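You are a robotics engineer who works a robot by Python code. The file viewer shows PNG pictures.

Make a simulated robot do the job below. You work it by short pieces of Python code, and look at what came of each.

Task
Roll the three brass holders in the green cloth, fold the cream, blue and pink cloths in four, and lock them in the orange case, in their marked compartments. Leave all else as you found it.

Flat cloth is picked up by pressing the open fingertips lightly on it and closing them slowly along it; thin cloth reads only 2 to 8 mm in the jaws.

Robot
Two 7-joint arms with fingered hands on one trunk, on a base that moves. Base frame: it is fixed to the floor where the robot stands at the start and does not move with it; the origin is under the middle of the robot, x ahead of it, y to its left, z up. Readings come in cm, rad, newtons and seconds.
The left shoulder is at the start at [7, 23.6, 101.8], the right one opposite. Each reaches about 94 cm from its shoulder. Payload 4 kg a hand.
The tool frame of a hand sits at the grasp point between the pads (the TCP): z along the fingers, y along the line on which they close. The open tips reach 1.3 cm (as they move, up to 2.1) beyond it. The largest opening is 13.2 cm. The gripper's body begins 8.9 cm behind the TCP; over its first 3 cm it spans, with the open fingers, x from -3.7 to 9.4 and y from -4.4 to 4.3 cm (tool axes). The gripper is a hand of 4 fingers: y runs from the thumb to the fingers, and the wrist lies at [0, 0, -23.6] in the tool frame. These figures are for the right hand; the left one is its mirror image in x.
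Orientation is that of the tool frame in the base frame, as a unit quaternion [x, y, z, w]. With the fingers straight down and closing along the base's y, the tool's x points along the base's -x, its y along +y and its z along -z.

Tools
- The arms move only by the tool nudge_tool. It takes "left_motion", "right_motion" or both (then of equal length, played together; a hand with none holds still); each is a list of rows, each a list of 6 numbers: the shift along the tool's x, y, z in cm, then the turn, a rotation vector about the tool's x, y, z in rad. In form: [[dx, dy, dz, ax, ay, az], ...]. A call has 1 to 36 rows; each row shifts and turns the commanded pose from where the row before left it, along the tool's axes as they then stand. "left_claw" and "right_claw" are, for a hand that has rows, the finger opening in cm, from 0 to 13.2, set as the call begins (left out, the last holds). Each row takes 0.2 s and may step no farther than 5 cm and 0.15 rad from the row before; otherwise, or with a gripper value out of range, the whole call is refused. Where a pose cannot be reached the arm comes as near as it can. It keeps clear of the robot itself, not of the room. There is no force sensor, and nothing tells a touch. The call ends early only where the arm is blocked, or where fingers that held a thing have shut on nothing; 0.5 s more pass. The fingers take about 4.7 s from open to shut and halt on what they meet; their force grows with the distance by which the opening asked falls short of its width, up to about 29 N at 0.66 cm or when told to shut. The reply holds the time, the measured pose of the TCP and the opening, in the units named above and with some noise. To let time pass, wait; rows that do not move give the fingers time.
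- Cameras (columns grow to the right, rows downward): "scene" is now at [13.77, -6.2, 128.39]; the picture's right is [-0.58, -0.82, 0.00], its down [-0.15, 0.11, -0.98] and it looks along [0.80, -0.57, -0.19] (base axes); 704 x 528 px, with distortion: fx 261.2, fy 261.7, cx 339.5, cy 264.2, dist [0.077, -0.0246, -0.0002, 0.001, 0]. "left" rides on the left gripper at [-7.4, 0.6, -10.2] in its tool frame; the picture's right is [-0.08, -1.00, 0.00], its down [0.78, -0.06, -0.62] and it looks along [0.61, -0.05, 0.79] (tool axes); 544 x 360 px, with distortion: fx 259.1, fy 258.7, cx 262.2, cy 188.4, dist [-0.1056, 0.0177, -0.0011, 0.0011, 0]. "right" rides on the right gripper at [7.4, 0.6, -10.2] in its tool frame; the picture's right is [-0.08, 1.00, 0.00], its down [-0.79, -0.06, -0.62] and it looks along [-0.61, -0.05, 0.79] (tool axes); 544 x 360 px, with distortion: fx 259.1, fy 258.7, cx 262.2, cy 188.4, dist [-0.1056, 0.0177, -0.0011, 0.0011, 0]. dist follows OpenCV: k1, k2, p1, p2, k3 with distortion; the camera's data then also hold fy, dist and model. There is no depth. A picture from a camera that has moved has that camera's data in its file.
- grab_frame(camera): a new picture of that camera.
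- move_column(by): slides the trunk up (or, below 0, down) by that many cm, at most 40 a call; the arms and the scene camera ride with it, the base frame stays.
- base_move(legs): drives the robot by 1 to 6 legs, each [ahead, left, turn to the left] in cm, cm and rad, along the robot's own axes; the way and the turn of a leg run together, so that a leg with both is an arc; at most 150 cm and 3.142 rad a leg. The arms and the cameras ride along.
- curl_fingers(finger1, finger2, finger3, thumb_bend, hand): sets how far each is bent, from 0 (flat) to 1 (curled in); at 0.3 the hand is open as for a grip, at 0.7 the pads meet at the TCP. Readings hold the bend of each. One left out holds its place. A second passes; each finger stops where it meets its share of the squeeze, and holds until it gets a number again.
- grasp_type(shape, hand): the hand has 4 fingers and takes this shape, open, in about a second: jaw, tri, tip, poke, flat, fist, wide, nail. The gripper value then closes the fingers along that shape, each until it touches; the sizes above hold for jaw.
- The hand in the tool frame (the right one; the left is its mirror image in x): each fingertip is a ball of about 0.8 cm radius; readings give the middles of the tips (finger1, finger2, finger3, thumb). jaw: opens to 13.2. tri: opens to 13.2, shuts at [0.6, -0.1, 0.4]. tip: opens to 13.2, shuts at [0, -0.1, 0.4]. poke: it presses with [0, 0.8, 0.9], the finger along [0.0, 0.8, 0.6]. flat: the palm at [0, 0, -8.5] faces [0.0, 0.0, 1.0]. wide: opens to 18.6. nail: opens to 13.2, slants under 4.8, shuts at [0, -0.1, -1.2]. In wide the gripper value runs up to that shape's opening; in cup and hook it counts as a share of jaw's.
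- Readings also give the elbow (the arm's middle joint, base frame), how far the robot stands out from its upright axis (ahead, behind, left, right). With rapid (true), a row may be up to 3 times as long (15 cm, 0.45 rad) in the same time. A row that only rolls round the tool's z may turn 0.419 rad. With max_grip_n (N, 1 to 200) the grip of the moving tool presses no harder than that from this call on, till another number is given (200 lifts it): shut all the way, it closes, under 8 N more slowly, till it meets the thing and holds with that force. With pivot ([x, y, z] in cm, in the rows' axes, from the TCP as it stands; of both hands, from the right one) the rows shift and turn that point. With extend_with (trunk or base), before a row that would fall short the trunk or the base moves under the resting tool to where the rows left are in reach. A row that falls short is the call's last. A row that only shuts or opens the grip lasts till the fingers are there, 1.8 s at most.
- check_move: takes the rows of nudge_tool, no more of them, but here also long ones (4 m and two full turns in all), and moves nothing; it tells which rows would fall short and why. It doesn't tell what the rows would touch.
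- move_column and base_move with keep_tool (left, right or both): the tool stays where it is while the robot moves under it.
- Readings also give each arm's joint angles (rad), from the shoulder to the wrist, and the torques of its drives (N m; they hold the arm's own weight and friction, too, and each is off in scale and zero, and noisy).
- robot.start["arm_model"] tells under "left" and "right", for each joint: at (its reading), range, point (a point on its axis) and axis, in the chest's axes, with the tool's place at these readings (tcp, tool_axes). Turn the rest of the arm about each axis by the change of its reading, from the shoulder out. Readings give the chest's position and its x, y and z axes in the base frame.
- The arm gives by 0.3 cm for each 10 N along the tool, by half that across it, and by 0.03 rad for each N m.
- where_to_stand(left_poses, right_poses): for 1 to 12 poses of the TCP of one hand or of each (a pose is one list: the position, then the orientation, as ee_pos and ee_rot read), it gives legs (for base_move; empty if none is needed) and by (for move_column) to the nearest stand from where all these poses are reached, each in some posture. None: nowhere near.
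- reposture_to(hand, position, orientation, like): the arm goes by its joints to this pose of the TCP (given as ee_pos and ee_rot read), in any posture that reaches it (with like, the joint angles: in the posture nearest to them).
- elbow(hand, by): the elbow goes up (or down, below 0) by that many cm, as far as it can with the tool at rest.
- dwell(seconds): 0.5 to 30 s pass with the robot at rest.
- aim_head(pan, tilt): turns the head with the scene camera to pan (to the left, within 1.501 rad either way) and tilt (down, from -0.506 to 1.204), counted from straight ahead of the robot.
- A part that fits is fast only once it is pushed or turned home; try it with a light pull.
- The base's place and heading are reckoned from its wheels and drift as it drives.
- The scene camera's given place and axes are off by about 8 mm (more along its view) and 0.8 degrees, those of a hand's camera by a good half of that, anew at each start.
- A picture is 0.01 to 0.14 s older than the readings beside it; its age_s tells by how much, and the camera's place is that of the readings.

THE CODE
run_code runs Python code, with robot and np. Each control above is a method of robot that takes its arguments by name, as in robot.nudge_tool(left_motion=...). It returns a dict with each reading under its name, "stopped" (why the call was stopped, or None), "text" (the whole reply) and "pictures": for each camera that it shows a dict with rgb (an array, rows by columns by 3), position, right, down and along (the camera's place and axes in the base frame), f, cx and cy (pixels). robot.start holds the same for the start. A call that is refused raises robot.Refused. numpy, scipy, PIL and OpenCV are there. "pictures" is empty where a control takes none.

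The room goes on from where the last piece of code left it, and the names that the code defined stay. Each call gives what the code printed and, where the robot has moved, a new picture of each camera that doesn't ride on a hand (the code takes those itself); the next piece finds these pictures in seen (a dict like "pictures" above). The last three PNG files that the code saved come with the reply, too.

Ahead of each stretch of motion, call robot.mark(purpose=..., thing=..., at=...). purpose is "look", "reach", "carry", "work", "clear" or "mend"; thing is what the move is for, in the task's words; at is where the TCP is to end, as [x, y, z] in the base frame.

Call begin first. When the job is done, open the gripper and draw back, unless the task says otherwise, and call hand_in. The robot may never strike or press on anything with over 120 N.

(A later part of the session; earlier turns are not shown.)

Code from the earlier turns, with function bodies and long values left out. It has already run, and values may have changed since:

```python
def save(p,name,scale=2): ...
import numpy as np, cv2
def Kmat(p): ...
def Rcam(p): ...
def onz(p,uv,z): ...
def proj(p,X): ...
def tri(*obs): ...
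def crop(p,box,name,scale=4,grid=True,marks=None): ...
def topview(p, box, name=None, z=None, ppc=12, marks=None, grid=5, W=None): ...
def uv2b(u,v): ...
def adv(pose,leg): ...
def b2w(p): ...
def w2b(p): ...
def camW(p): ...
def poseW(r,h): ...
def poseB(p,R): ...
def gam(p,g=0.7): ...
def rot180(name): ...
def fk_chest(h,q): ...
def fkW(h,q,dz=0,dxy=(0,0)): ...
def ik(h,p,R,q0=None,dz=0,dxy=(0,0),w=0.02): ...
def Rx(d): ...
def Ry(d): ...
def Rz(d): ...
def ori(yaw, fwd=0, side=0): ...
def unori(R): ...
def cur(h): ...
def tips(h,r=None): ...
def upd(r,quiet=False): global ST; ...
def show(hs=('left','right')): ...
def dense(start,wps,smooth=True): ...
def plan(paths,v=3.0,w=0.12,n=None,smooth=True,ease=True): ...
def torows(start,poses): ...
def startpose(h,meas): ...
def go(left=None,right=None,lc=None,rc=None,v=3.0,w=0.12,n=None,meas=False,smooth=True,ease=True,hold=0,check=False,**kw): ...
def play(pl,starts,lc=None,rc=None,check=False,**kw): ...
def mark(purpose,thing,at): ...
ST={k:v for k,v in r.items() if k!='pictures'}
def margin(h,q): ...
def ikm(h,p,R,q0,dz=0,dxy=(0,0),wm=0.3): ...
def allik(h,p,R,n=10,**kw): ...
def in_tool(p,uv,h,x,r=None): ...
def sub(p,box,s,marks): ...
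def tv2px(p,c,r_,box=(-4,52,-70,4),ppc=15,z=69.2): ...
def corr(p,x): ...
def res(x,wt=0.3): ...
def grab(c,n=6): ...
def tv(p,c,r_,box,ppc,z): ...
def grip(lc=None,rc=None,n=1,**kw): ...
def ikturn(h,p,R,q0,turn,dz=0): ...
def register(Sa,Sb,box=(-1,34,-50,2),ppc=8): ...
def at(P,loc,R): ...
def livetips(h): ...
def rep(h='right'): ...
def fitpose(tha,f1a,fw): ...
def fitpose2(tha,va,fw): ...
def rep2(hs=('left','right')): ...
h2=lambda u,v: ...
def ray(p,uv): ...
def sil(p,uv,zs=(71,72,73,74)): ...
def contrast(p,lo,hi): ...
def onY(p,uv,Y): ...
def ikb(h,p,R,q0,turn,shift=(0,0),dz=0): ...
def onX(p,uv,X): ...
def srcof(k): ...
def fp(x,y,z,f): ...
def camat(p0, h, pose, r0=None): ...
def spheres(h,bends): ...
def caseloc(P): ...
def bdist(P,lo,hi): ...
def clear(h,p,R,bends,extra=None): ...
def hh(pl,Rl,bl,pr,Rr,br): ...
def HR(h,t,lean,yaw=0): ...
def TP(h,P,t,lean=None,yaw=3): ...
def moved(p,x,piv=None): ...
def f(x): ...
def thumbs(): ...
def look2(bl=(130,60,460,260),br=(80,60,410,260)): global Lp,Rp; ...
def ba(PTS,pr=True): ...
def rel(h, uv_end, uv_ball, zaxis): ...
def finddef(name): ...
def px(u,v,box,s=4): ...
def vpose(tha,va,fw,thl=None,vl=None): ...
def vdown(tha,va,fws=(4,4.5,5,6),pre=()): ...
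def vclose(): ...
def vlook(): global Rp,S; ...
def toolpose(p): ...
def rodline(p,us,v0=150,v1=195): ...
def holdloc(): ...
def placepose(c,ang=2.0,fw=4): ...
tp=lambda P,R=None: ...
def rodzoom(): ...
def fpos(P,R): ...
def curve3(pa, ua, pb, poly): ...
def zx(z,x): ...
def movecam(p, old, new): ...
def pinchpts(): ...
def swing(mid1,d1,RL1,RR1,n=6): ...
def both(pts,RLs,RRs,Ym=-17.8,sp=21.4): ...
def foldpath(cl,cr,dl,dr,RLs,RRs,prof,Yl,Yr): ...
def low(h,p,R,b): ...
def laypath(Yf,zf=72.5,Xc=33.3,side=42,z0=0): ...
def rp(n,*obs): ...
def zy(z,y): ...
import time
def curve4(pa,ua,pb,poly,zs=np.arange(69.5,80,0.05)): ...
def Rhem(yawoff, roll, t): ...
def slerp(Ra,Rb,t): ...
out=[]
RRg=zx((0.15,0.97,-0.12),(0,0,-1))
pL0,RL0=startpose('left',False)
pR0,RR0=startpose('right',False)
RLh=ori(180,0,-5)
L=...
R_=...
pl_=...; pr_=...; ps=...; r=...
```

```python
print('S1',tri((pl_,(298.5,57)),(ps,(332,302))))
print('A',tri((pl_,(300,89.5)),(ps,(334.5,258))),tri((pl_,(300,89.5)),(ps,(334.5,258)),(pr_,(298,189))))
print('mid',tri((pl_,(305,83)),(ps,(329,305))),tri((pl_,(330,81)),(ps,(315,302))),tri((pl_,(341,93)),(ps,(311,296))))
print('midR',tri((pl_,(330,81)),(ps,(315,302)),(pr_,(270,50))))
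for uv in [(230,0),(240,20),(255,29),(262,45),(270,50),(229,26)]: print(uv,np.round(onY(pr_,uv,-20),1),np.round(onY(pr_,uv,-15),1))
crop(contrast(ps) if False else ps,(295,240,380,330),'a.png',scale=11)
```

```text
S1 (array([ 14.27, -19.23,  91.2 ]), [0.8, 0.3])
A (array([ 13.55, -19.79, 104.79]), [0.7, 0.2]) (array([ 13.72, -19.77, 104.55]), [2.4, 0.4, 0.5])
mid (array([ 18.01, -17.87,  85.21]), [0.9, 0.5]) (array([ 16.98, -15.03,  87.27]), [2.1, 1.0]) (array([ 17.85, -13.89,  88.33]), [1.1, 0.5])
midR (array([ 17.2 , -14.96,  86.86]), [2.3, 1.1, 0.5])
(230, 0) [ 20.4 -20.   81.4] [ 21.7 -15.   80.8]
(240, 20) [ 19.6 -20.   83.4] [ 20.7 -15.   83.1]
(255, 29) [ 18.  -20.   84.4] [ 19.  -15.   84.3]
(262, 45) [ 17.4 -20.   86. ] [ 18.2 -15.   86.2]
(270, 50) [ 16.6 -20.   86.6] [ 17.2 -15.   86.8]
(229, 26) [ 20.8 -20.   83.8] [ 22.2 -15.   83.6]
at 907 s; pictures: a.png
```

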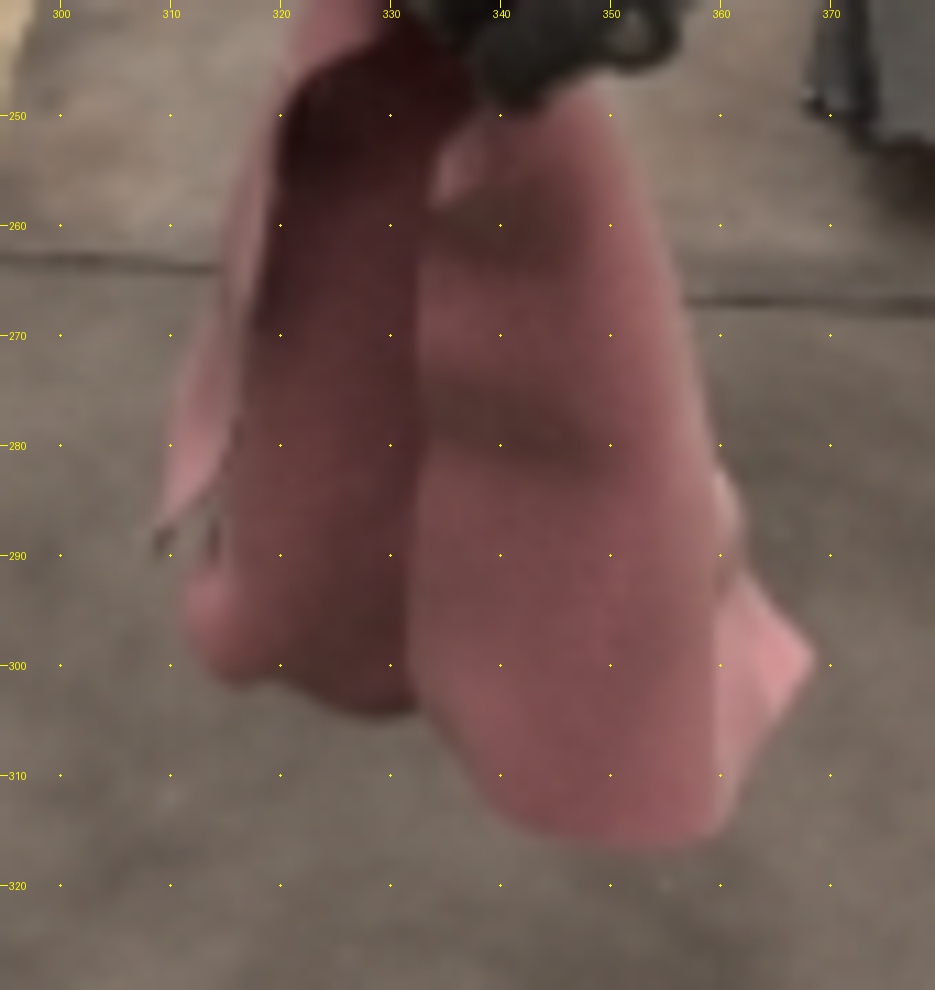

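```python
for up in (25,35,45):
    for az in (10,30):
        z=np.array([np.sin(np.radians(az))*np.cos(np.radians(up)),np.cos(np.radians(az))*np.cos(np.radians(up)),np.sin(np.radians(up))])
        R=zx(z,(0,0,-1)); G=np.array([15.4,-20.5,96.5])
        L=[(np.array([14,-21,116]),ori(180,5,-10)),(np.array([12,-21,125]),ori(180,10,-15))]
        R_=[(G-9*z,R),(G,R)]
        r=go(left=L,right=R_,w=0.1,check=True)
        q=ikm('right',G,R,np.array(ST['right_joints'])) if 'right_joints' in ST else None
        print(up,az,low('right',G-9*z,R,[.56]*4),r['text'][:160].replace('\n',' '),q)
print([k for k in ST.keys()])
print([(j['range']) for j in robot.start['arm_model']['right']['joints']] if 'joints' in robot.start['arm_model']['right'] else robot.start['arm_model']['right'].keys())
```

```text
10 rows: every row is in reach
left fingertips at the last pose, as now bent (base frame): [[63.9, -36.5, 124.5], [65.5, -34.7, 124.8], [65.5, -32.3, 125.4], [63.9, -34.0, 124.5]]
right fingertips at the last pose, as now bent (base frame): [[62.4, -32.7, 94.6], [63.3, -33.3, 96.6], [64.1, -33.9, 98.7], [66.9, -28.1, 96.6]]
25 10 (78.42, 'wrist') every row is in reach left fingertips at the last pose, as now bent (base frame): [[63.9, -36.5, 124.5], [65.5, -34.7, 124.8], [65.5, -32.3, 125.4], [63.9, -34. None
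11 rows: every row is in reach
left fingertips at the last pose, as now bent (base frame): [[63.9, -36.5, 124.5], [65.5, -34.7, 124.8], [65.5, -32.3, 125.4], [63.9, -34.0, 124.5]]
right fingertips at the last pose, as now bent (base frame): [[62.0, -31.6, 94.6], [62.6, -32.5, 96.6], [63.2, -33.3, 98.7], [67.8, -28.8, 96.6]]
25 30 (78.42, 'wrist') every row is in reach left fingertips at the last pose, as now bent (base frame): [[63.9, -36.5, 124.5], [65.5, -34.7, 124.8], [65.5, -32.3, 125.4], [63.9, -34. None
12 rows: every row is in reach
left fingertips at the last pose, as now bent (base frame): [[63.9, -36.5, 124.5], [65.5, -34.7, 124.8], [65.5, -32.3, 125.4], [63.9, -34.0, 124.5]]
right fingertips at the last pose, as now bent (base frame): [[62.2, -32.6, 94.9], [63.4, -33.4, 96.7], [64.4, -34.1, 98.6], [66.9, -28.2, 96.7]]
35 10 (73.5, 'wrist') every row is in reach left fingertips at the last pose, as now bent (base frame): [[63.9, -36.5, 124.5], [65.5, -34.7, 124.8], [65.5, -32.3, 125.4], [63.9, -34. None
13 rows: every row is in reach
left fingertips at the last pose, as now bent (base frame): [[63.9, -36.5, 124.5], [65.5, -34.7, 124.8], [65.5, -32.3, 125.4], [63.9, -34.0, 124.5]]
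right fingertips at the last pose, as now bent (base frame): [[61.8, -31.4, 94.9], [62.7, -32.5, 96.7], [63.4, -33.6, 98.6], [67.8, -28.8, 96.7]]
35 30 (73.5, 'wrist') every row is in reach left fingertips at the last pose, as now bent (base frame): [[63.9, -36.5, 124.5], [65.5, -34.7, 124.8], [65.5, -32.3, 125.4], [63.9, -34. None
14 rows: every row is in reach
left fingertips at the last pose, as now bent (base frame): [[63.9, -36.5, 124.5], [65.5, -34.7, 124.8], [65.5, -32.3, 125.4], [63.9, -34.0, 124.5]]
right fingertips at the last pose, as now bent (base frame): [[62.0, -32.4, 95.2], [63.4, -33.4, 96.8], [64.7, -34.3, 98.4], [66.9, -28.2, 96.7]]
45 10 (69.15, 'wrist') every row is in reach left fingertips at the last pose, as now bent (base frame): [[63.9, -36.5, 124.5], [65.5, -34.7, 124.8], [65.5, -32.3, 125.4], [63.9, -34. None
14 rows: every row is in reach
left fingertips at the last pose, as now bent (base frame): [[63.9, -36.5, 124.5], [65.5, -34.7, 124.8], [65.5, -32.3, 125.4], [63.9, -34.0, 124.5]]
right fingertips at the last pose, as now bent (base frame): [[61.7, -31.2, 95.2], [62.7, -32.5, 96.8], [63.6, -33.9, 98.4], [67.8, -28.9, 96.7]]
45 30 (69.15, 'wrist') every row is in reach left fingertips at the last pose, as now bent (base frame): [[63.9, -36.5, 124.5], [65.5, -34.7, 124.8], [65.5, -32.3, 125.4], [63.9, -34. None
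['stopped', 'text', 'time_s', 'left_ee_pos', 'left_ee_rot', 'left_grip_width', 'left_shape', 'left_bend', 'left_fingertips', 'left_joint angles', 'left_joint torques', 'left_elbow', 'right_ee_pos', 'right_ee_rot', 'right_grip_width', 'right_shape', 'right_bend', 'right_fingertips', 'right_joint angles', 'right_joint torques', 'right_elbow', 'trunk travel left (down, up)', 'robot x, y, heading', 'stands out', 'chest position', 'chest axes', 'head pan, tilt', 'cut short', "left joints allow a turn about the tool's z of", "right joints allow a turn about the tool's z of", 'stopped in row 9 (right hand)', 'right hand out of reach, approached as far as the arm can']
dict_keys(['at', 'range', 'point', 'axis', 'slides', 'tcp', 'tool_axes'])
at 907 s; pictures: scene
```

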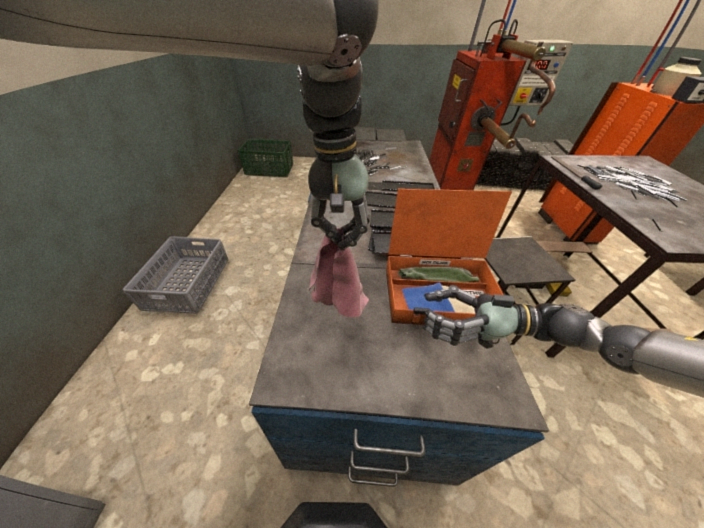

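```python
def zdir(az,up): return np.array([np.sin(np.radians(az))*np.cos(np.radians(up)),np.cos(np.radians(az))*np.cos(np.radians(up)),np.sin(np.radians(up))])
RRg=zx(zdir(15,28),(0,0,-1))
L=[(np.array([14,-21,117]),ori(180,2,-7)),(np.array([12,-21,127]),ori(180,4,-8))]
R_=[(np.array([13.5,-37,92]),zx(zdir(12,10),(0,0,-1))),(np.array([12.7,-30,93]),RRg)]
r=go(left=L,right=R_,v=1.8,w=0.1,check=True)
if 'every row' in r['text']:
    mark('reach','pink cloth',R_[-1][0])
    r=go(left=L,right=R_,v=1.8,w=0.1,hold=4); show(); print(b2w(np.array(r['right_elbow'])))
    time.sleep(3)
    pl_=grab('left',3); ps=grab('scene',8); pr_=grab('right',3)
    crop(gam(ps),(280,130,420,300),'a.png',scale=7); save(gam(pr_),'b.png'); save(gam(pl_),'c.png')
```

```text
13 rows: every row is in reach
left fingertips at the last pose, as now bent (base frame): [[63.8, -36.5, 126.7], [65.5, -34.7, 126.7], [65.6, -32.3, 127.1], [63.8, -34.0, 126.5]]
right fingertips at the last pose, as now bent (base frame): [[69.9, -38.7, 91.2], [70.8, -39.4, 93.2], [71.6, -40.1, 95.2], [74.8, -34.6, 93.2]]
left [ 12.03 -21.07 126.95] [179.8   4.1  -7.8] w 1.02 q [2.763, 0.0, -2.192, 1.271, -1.274, 1.292, 1.108] tau [14.12, 5.57, 2.76, -6.79, 0.34, 0.03, 0.01]
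   tips [[9.74, -21.2, 126.7], [12.12, -22.02, 126.69], [14.35, -21.14, 127.09], [12.13, -20.23, 126.44]] bend [0.74, 0.7, 0.74, 0.69]
right [ 12.77 -29.93  92.99] [ 96.9  13.3 118.6] w 4.54 q [0.927, 0.927, -1.95, 1.709, 1.126, 0.721, -0.23] tau [14.02, 5.21, 6.9, 3.93, 1.5, 0.19, -0.14]
   tips [[10.19, -27.58, 91.25], [9.95, -28.76, 93.19], [9.63, -29.75, 95.32], [16.01, -30.4, 93.13]] bend [0.56, 0.56, 0.56, 0.56]
t 910.4 chest z 115.99
[ -8.18 -71.31 101.19]
at 912 s; pictures: scene, a.png, b.png, c.png
```

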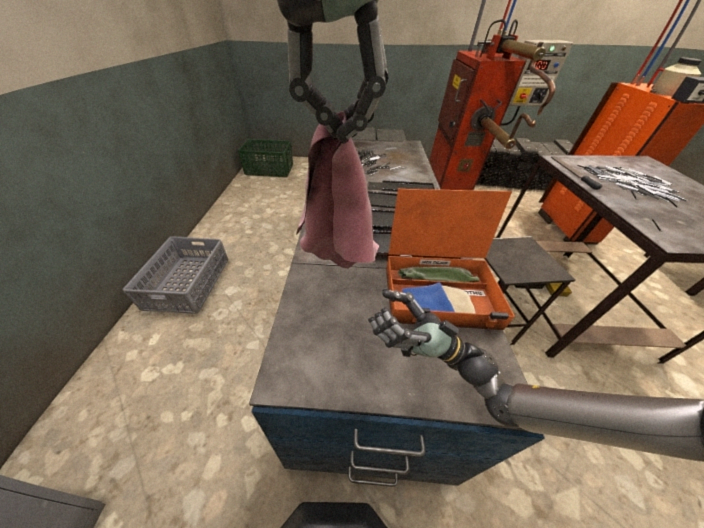

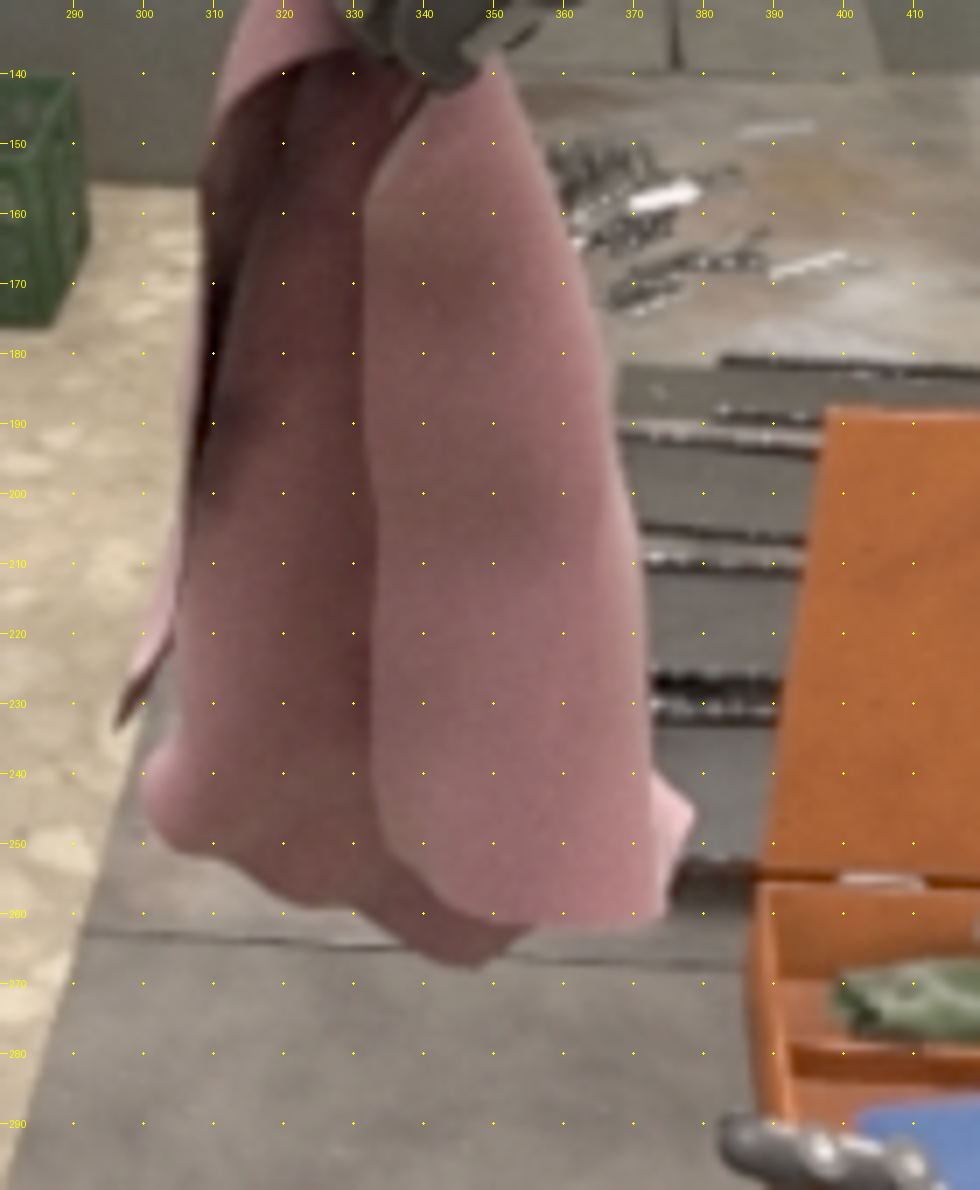

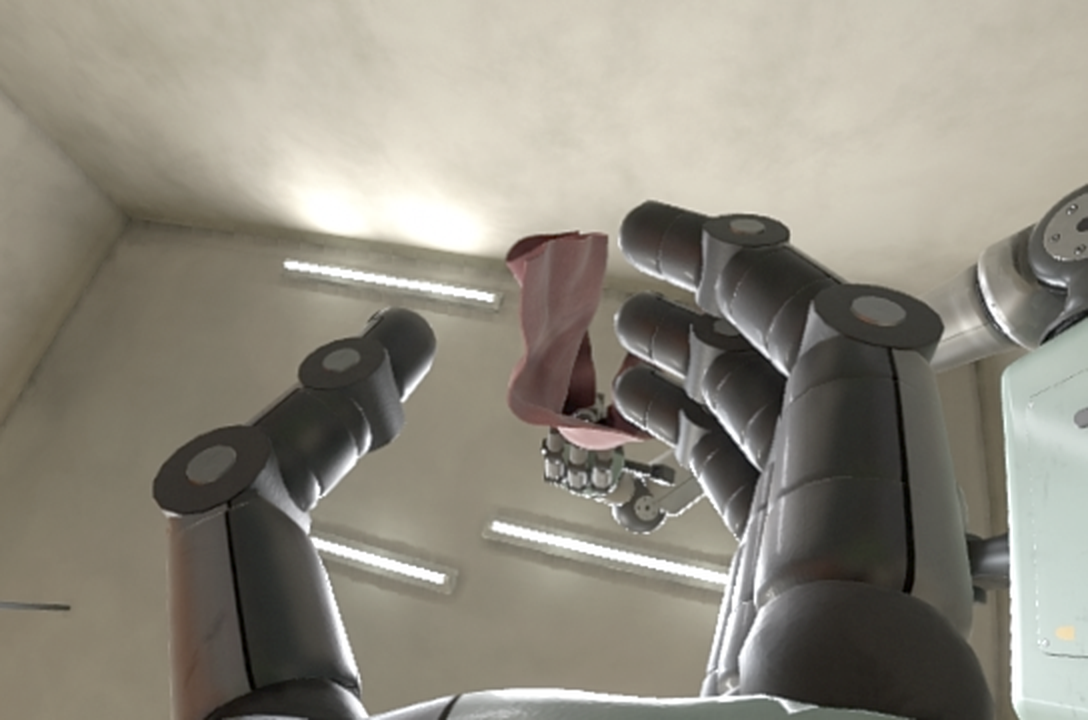

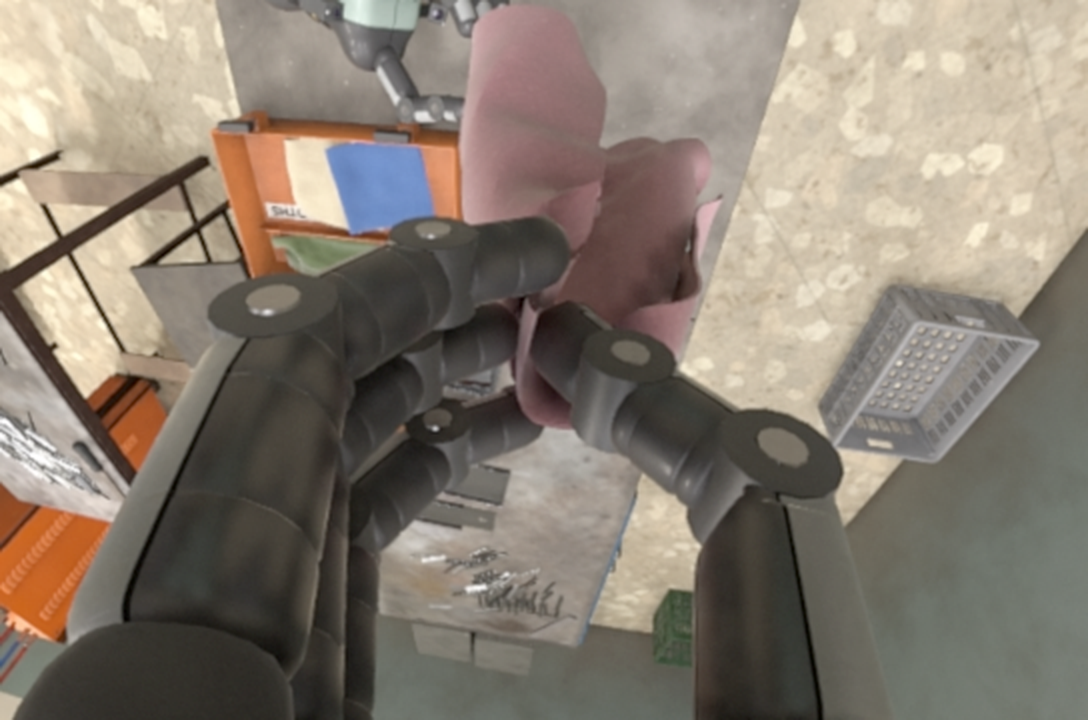

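```python
H2=(pl_,ps,pr_)
crop(gam(pr_,0.7),(240,105,335,230),'b.png',scale=9)
crop(ps,(295,225,385,280),'a.png',scale=11)
for uv in [(253,130),(256,135),(261,143)]:
    print(uv,tri((pr_,uv),(ps,(347,268))))
# epipolar line of the scene tip in the right picture
o=ps['position'] ; 
for z in (96,98,100,102,104):
    P=onz(ps,(347,268),z); print(np.round(P,1),np.round(proj(pr_,P),1))
```

```text
(253, 130) (array([ 15.8 , -22.22, 100.42]), [2.6, 1.1])
(256, 135) (array([ 15.49, -22.32, 100.81]), [3.7, 1.7])
(261, 143) (array([ 14.95, -22.47, 101.47]), [5.5, 2.6])
[ 20.2 -21.9  96. ] [[195.4  82.8]]
[ 18.1 -22.   98. ] [[225.3 103.9]]
[ 16. -22. 100.] [[251.9 122.9]]
[ 14.  -22.1 102. ] [[275.5 139.9]]
[ 11.9 -22.2 104. ] [[296.4 155. ]]
at 912 s; pictures: b.png, a.png
```

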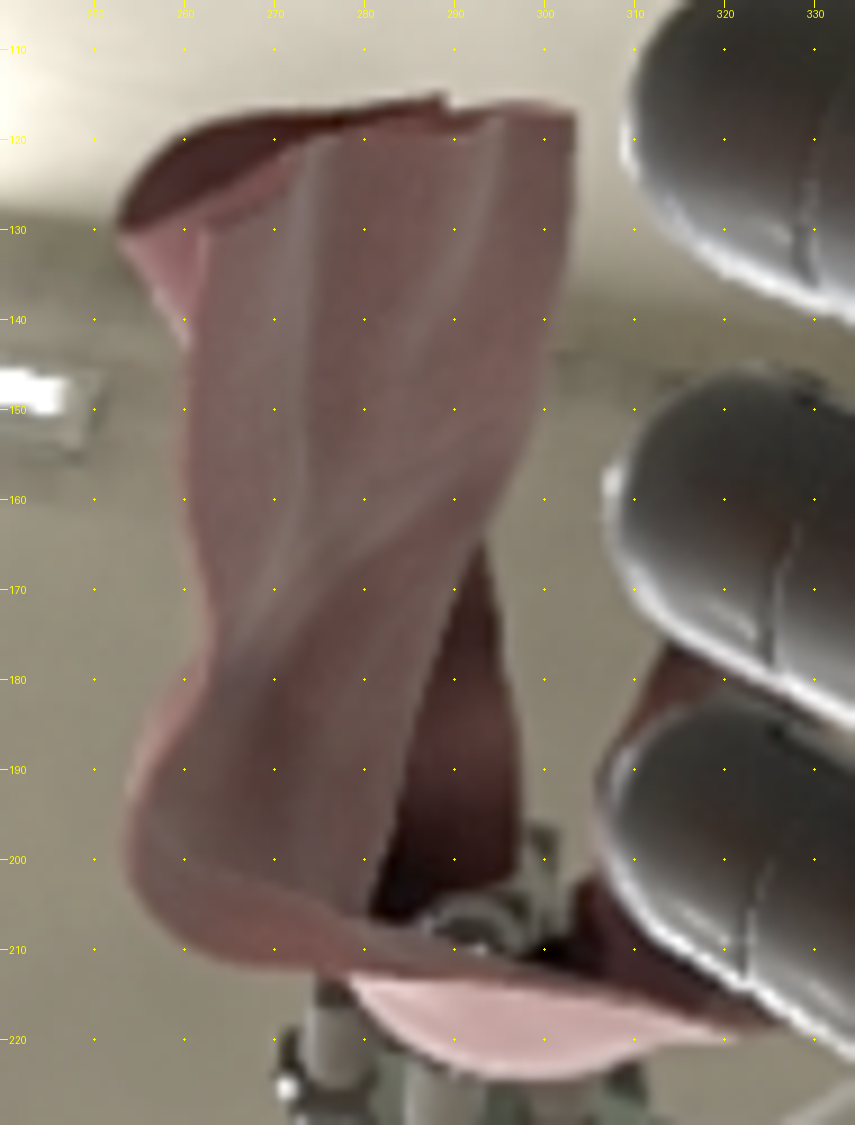

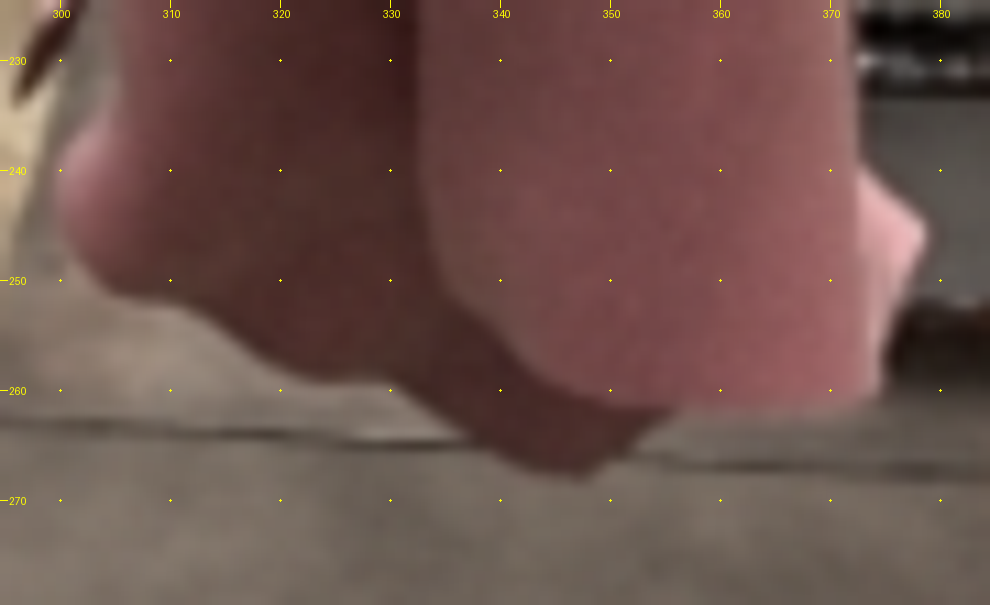

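```python
T0,e=tri((pr_,(262.5,130)),(ps,(347,268))); print(T0,e)
print(tri((pr_,(254,198)),(ps,(378.5,246))))
h2=[(347,268),(341,266),(330,259.5),(322,259),(312,253),(305,251)]
for uv in [(268,126),(274,120),(290,118),(303,117)]: print(uv,curve4(pr_,uv,ps,h2,zs=np.arange(98,112,0.05)))
h1=[(347,268),(351,265),(356,261.5),(366,254),(378,246)]
for uv in [(261,140),(260,150),(260,160),(263,177)]: print(uv,curve4(pr_,uv,ps,h1,zs=np.arange(98,112,0.05)))
```

```text
[ 15.15 -22.05 100.84] [0.2, 0.1]
(array([ 15.47, -27.07, 106.31]), [4.9, 2.8])
(268, 126) (array([ 14.9 , -21.02, 101.5 ]), np.float64(0.01))
(274, 120) (array([ 14.77, -19.07, 103.  ]), np.float64(0.04))
(290, 118) (array([ 13.42, -17.21, 104.65]), np.float64(0.02))
(303, 117) (array([ 12.19, -14.82, 107.1 ]), np.float64(0.28))
(261, 140) (array([ 15.19, -22.67, 101.5 ]), np.float64(0.08))
(260, 150) (array([ 15.2 , -23.31, 102.2 ]), np.float64(0.09))
(260, 160) (array([ 15.13, -23.91, 103.  ]), np.float64(0.1))
(263, 177) (array([ 14.72, -24.89, 104.5 ]), np.float64(0.01))
at 912 s; pictures: none, as the robot has not moved
```

```python
e1=np.array([0,-0.65,0.76]); e2=np.array([-0.1,0.8,0.59])
T=T0+1.35*(e1+e2)
RRg=zx(zdir(2,50),(0,0,-1)); G=T-0.5*RRg[:,2]; print(G,RRg[:,1])
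w=[(G-4.5*RRg[:,2],RRg),(G,RRg,0.9)]
r=go(right=w,v=1.8,w=0.1,check=True); print(low('right',w[0][0],RRg,[.56]*4))
if 'every row' in r['text']:
    mark('reach','pink cloth',G)
    r=go(right=w,v=1.8,w=0.1,rc=3.2,hold=1); show(['right'])
    pl_=grab('left',3); ps=grab('scene',6); pr_=grab('right',3)
    crop(gam(ps,0.6),(300,220,400,310),'a.png',scale=10); crop(gam(pr_,0.6),(170,70,370,270),'b.png',scale=5)
```

```text
[ 15.01 -22.17 102.28] [-1.    0.03  0.  ]
11 rows: every row is in reach
right fingertips at the last pose, as now bent (base frame): [[63.5, -33.8, 101.2], [65.1, -34.6, 102.6], [66.7, -35.4, 104.1], [67.9, -29.0, 102.5]]
(76.45, 'wrist')
right [ 15.13 -22.05 102.25] [ 91.6   1.3 139.7] w 3.2 q [0.738, 0.565, -1.477, 1.482, 1.138, 0.939, 0.054] tau [16.02, 1.0, 7.66, 4.09, 1.08, 0.03, -0.09]
   tips [[12.8, -19.82, 101.15], [12.83, -21.67, 102.65], [12.79, -23.43, 104.12], [17.56, -21.98, 102.46]] bend [0.6, 0.61, 0.61, 0.6]
t 914.4 chest z 116.0
at 915 s; pictures: scene, a.png, b.png
```

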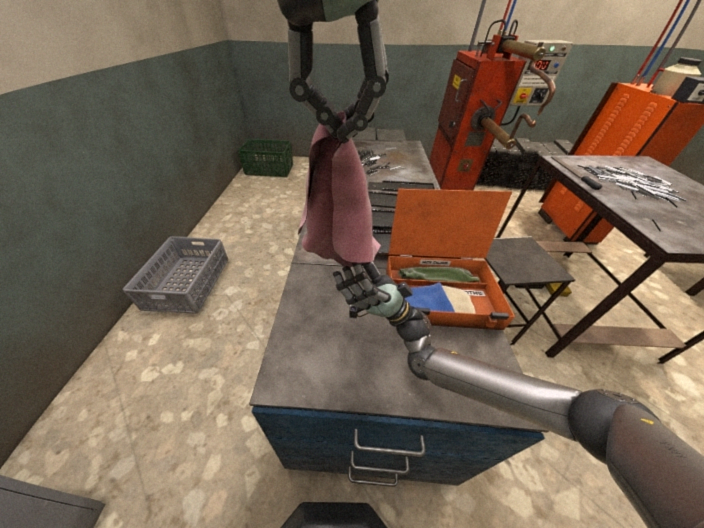

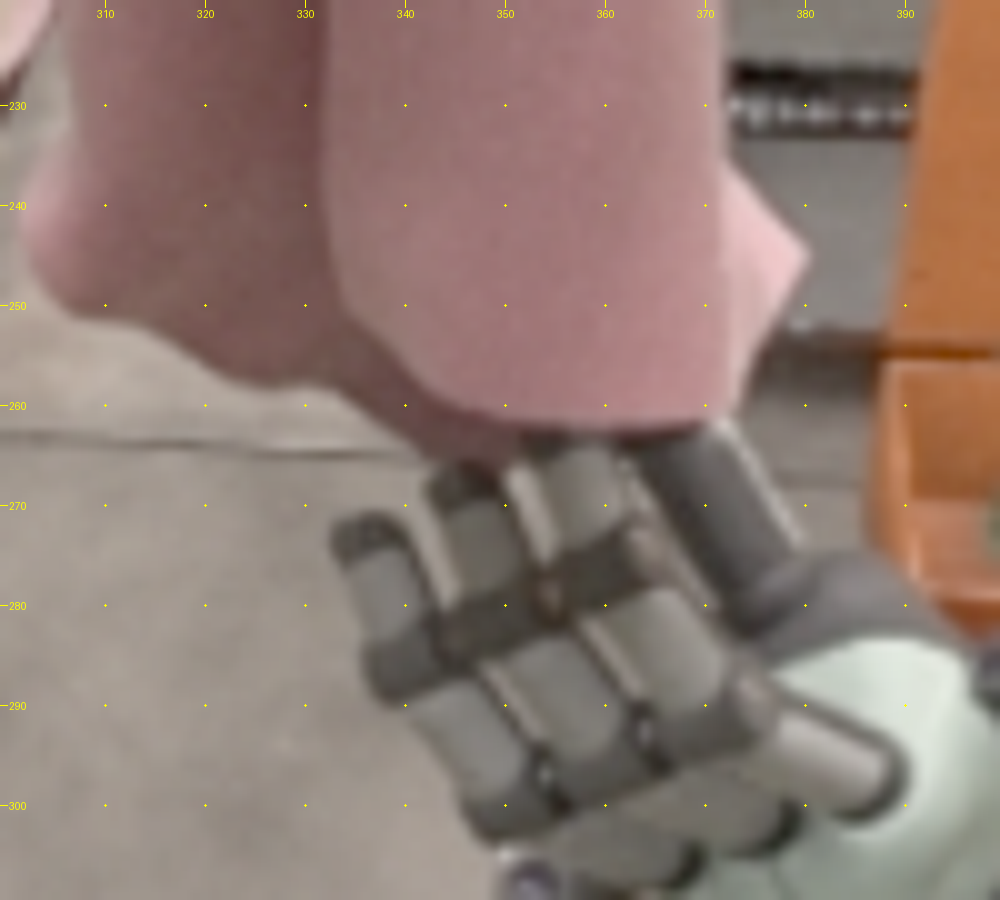

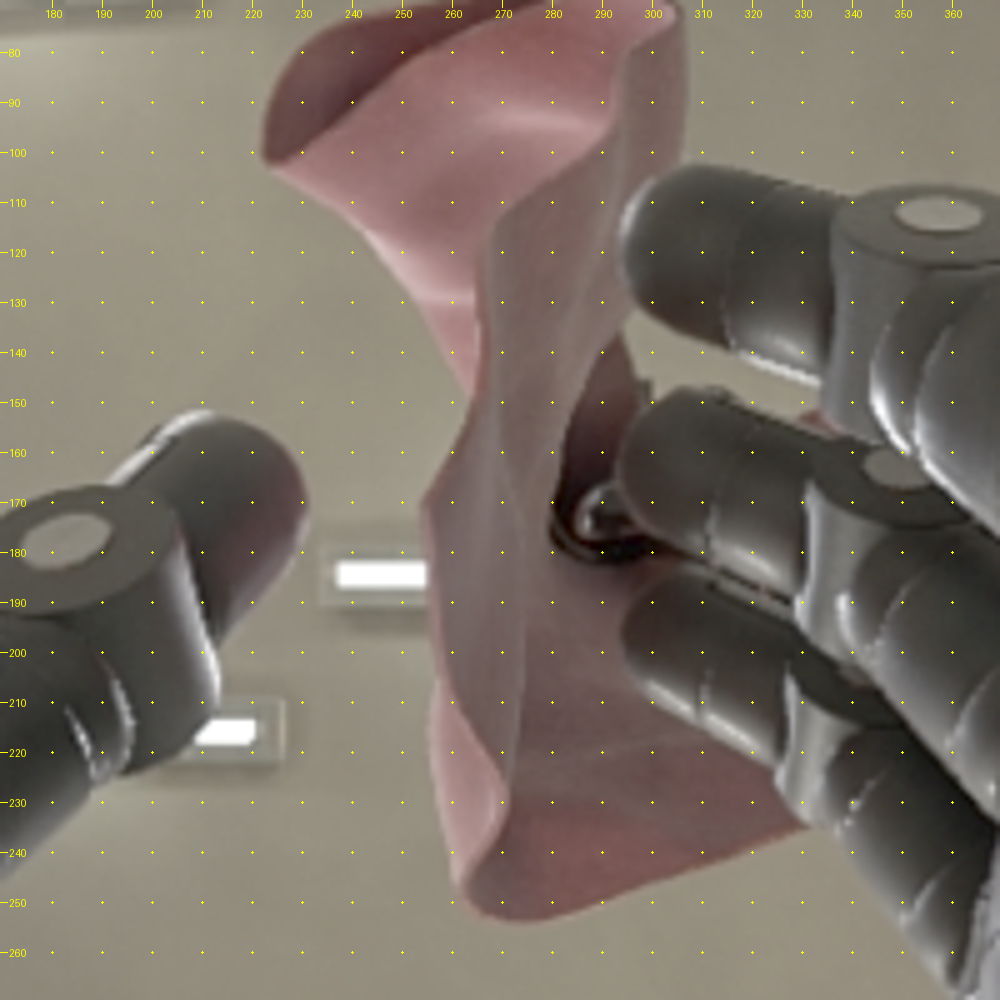

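```python
r=grip(rc=0,n=8,max_grip_n=12); print(ST['right_bend'])
oL=np.array([0,0,0.6]); oR=np.array([0,0,0.6])
a,b_=pinchpts(); print(np.linalg.norm(a-b_))
pr_=grab('right',3); crop(gam(pr_,0.6),(170,70,370,270),'b.png',scale=5)
L,R_=swing((15.5,-17,105.5),(0,21.0,-4),ori(150,0,-30),ori(90,0,12))
print([hh(l[0],l[1],[.75,.7,.75,.7],r[0],r[1],[.75,.7,.75,.7]) for l,r in zip(L,R_)])
r=go(left=L,right=R_,v=2,w=0.11,check=True); print(r['text'][:100])
```

```text
[0.76, 0.67, 0.75, 0.7]
23.865605617435403
[20.8, 20.1, 19.4, 18.6, 17.4, 16.0]
22 rows: every row is in reach
left fingertips at the last pose, as now bent (base frame): [[50.8, -26.7, 103.4], [53.1, -26.0, 104.0], [54.2, -23.8, 104.6], [52.2, -24.6, 103.4]]
right fingertips at the last pose, as now bent (base frame): [[74.2, -34.0, 107.3], [71.4, -34.7, 107.3], [70.0, -32.3, 108.2], [72.1, -33.2, 107.8]]
every row is in reach
left fingertips at the last pose, as now bent (base frame): [[50.8, -26.7, 103
at 919 s; pictures: scene, b.png
```

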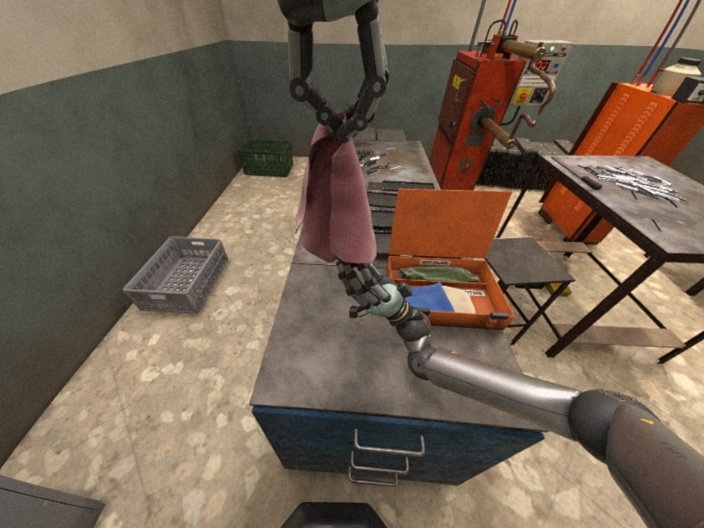

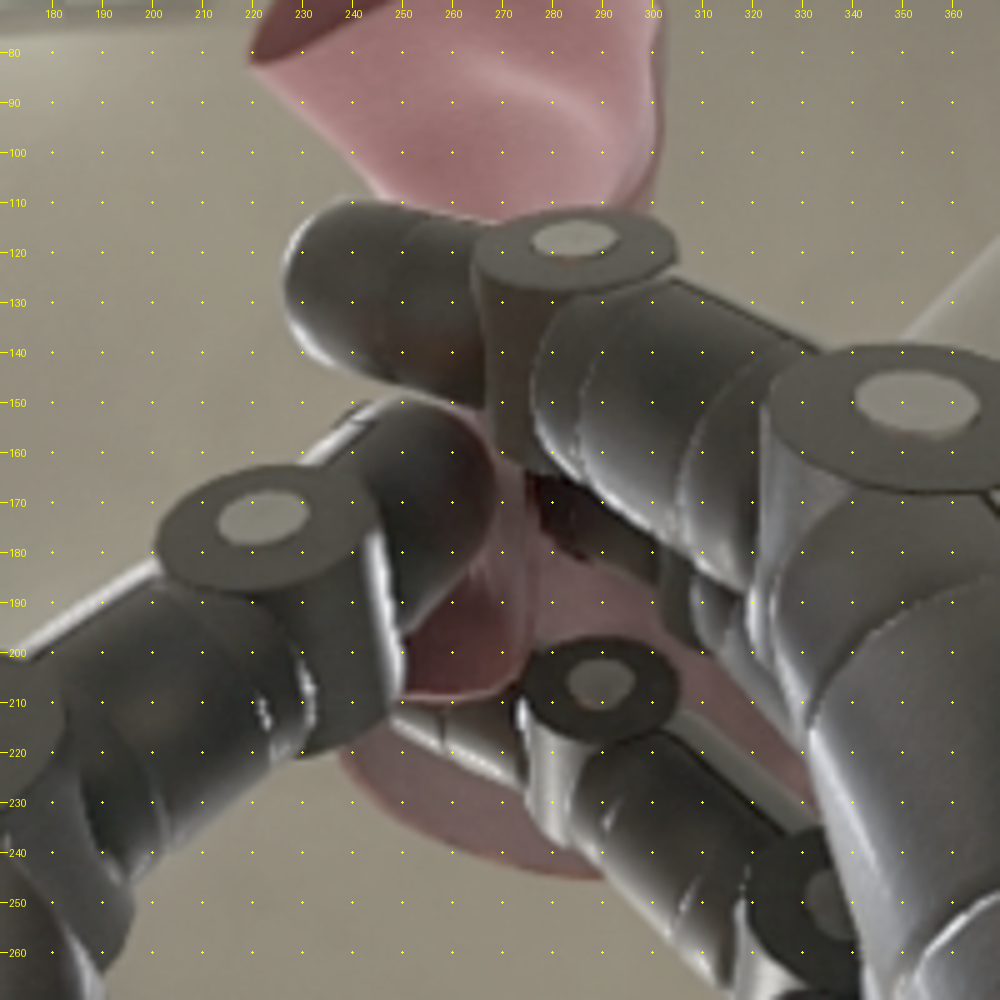

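```python
mark('work','pink cloth',R_[-1][0])
r=go(left=L,right=R_,v=2,w=0.11,hold=1); show()
time.sleep(2)
pl_=grab('left',2); ps=grab('scene',4); pr_=grab('right',2)
crop(gam(ps,0.6),(250,180,450,380),'a.png',scale=5); save(gam(pr_,0.6),'c.png')
```

```text
left [ 15.52  -6.14 104.06] [150.    0.3 -30.2] w 1.02 q [2.316, 0.77, -2.166, 1.803, -0.862, 0.77, 0.653] tau [17.75, -5.15, 8.77, -3.77, 1.03, 0.25, 0.12]
   tips [[13.46, -5.28, 103.43], [15.03, -7.13, 104.18], [17.49, -7.22, 104.65], [16.02, -5.69, 103.34]] bend [0.74, 0.69, 0.74, 0.7]
right [ 15.54 -27.41 108.05] [89.9  0.1 11.4] w 0.0 q [2.382, 0.445, -2.016, 1.744, -1.147, 0.738, -0.134] tau [16.92, -0.37, 7.24, -4.35, 0.48, -0.1, -0.16]
   tips [[16.22, -29.62, 107.32], [14.43, -27.24, 107.29], [16.12, -25.06, 108.11], [15.94, -27.31, 107.77]] bend [0.76, 0.67, 0.76, 0.7]
t 924.6 chest z 116.01
at 925 s; pictures: scene, a.png, c.png
```

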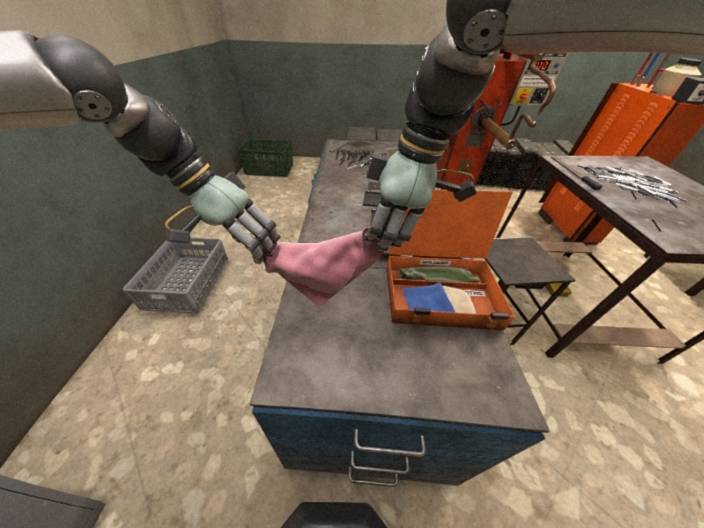

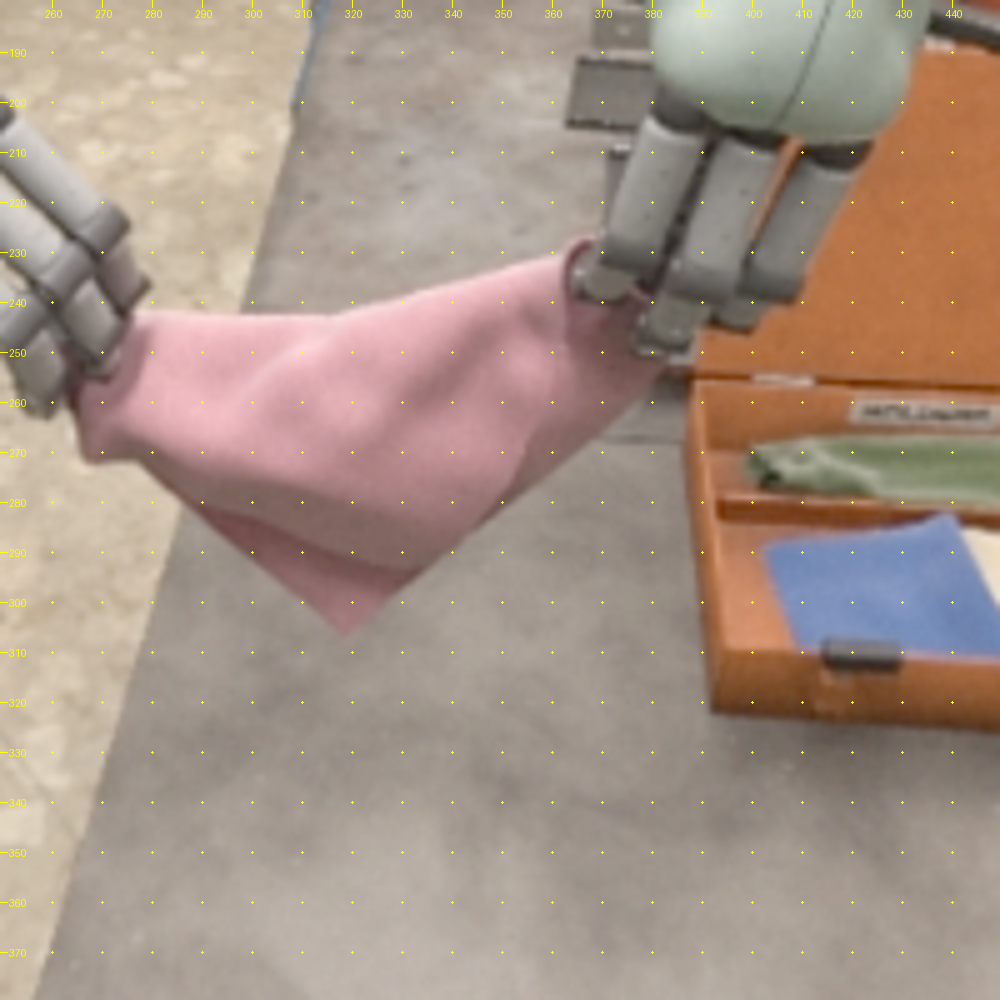

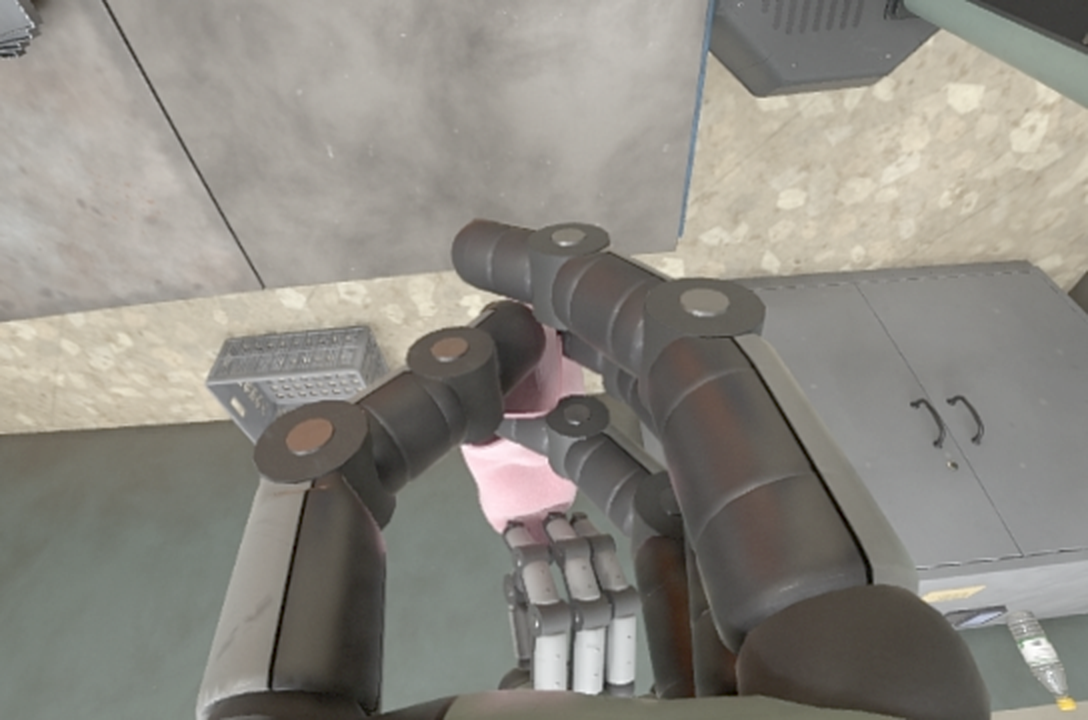

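```python
RLg=zx((0.3,-0.95,-0.1),(0,0,1))
pL0,RL0=startpose('left',False)
L=[(pL0+[0,0.3,0.2],RL0,0.1),(pL0+[0,2.5,-2],slerp(RL0,RLg,0.25),1.2),(np.array([15,-4.5,94]),slerp(RL0,RLg,0.7),1.8),(np.array([15.2,-9,88]),RLg,1.5)]
r=go(left=L,w=0.1,check=True)
if 'every row' in r['text']:
    mark('reach','pink cloth',L[-1][0])
    r=go(left=L,w=0.1,lc=4.5,hold=4); show()
    time.sleep(3)
    pl_=grab('left',4); ps=grab('scene',8); pr_=grab('right',3)
    crop(gam(ps),(310,220,430,370),'a.png',scale=7); crop(gam(pl_),(150,10,390,320),'b.png',scale=4); save(gam(pr_),'c.png')
```

```text
19 rows: every row is in reach
left fingertips at the last pose, as now bent (base frame): [[54.8, -26.6, 85.7], [55.2, -27.6, 87.9], [55.1, -26.7, 90.3], [55.3, -25.7, 88.0]]
left [15.15 -8.98 87.96] [ 92.   17.7 -83.9] w 4.45 q [1.367, 1.089, -2.1, 1.81, 0.368, 0.614, -0.382] tau [15.59, 2.31, 8.42, 1.91, 1.89, 0.38, 0.07]
   tips [[12.23, -10.17, 85.54], [12.47, -10.37, 87.94], [12.58, -10.57, 90.3], [18.22, -8.39, 87.89]] bend [0.56, 0.56, 0.57, 0.57]
right [ 15.54 -27.36 108.05] [89.9  0.1 11.4] w 0.0 q [2.381, 0.445, -2.014, 1.742, -1.148, 0.738, -0.136] tau [16.96, -0.91, 7.52, -4.85, 0.34, 0.04, -0.08]
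   tips [[16.22, -29.57, 107.32], [14.44, -27.2, 107.29], [16.15, -25.06, 108.32], [15.95, -27.27, 107.77]] bend [0.76, 0.67, 0.76, 0.7]
t 930.2 chest z 115.96
at 935 s; pictures: scene, a.png, b.png, c.png
```

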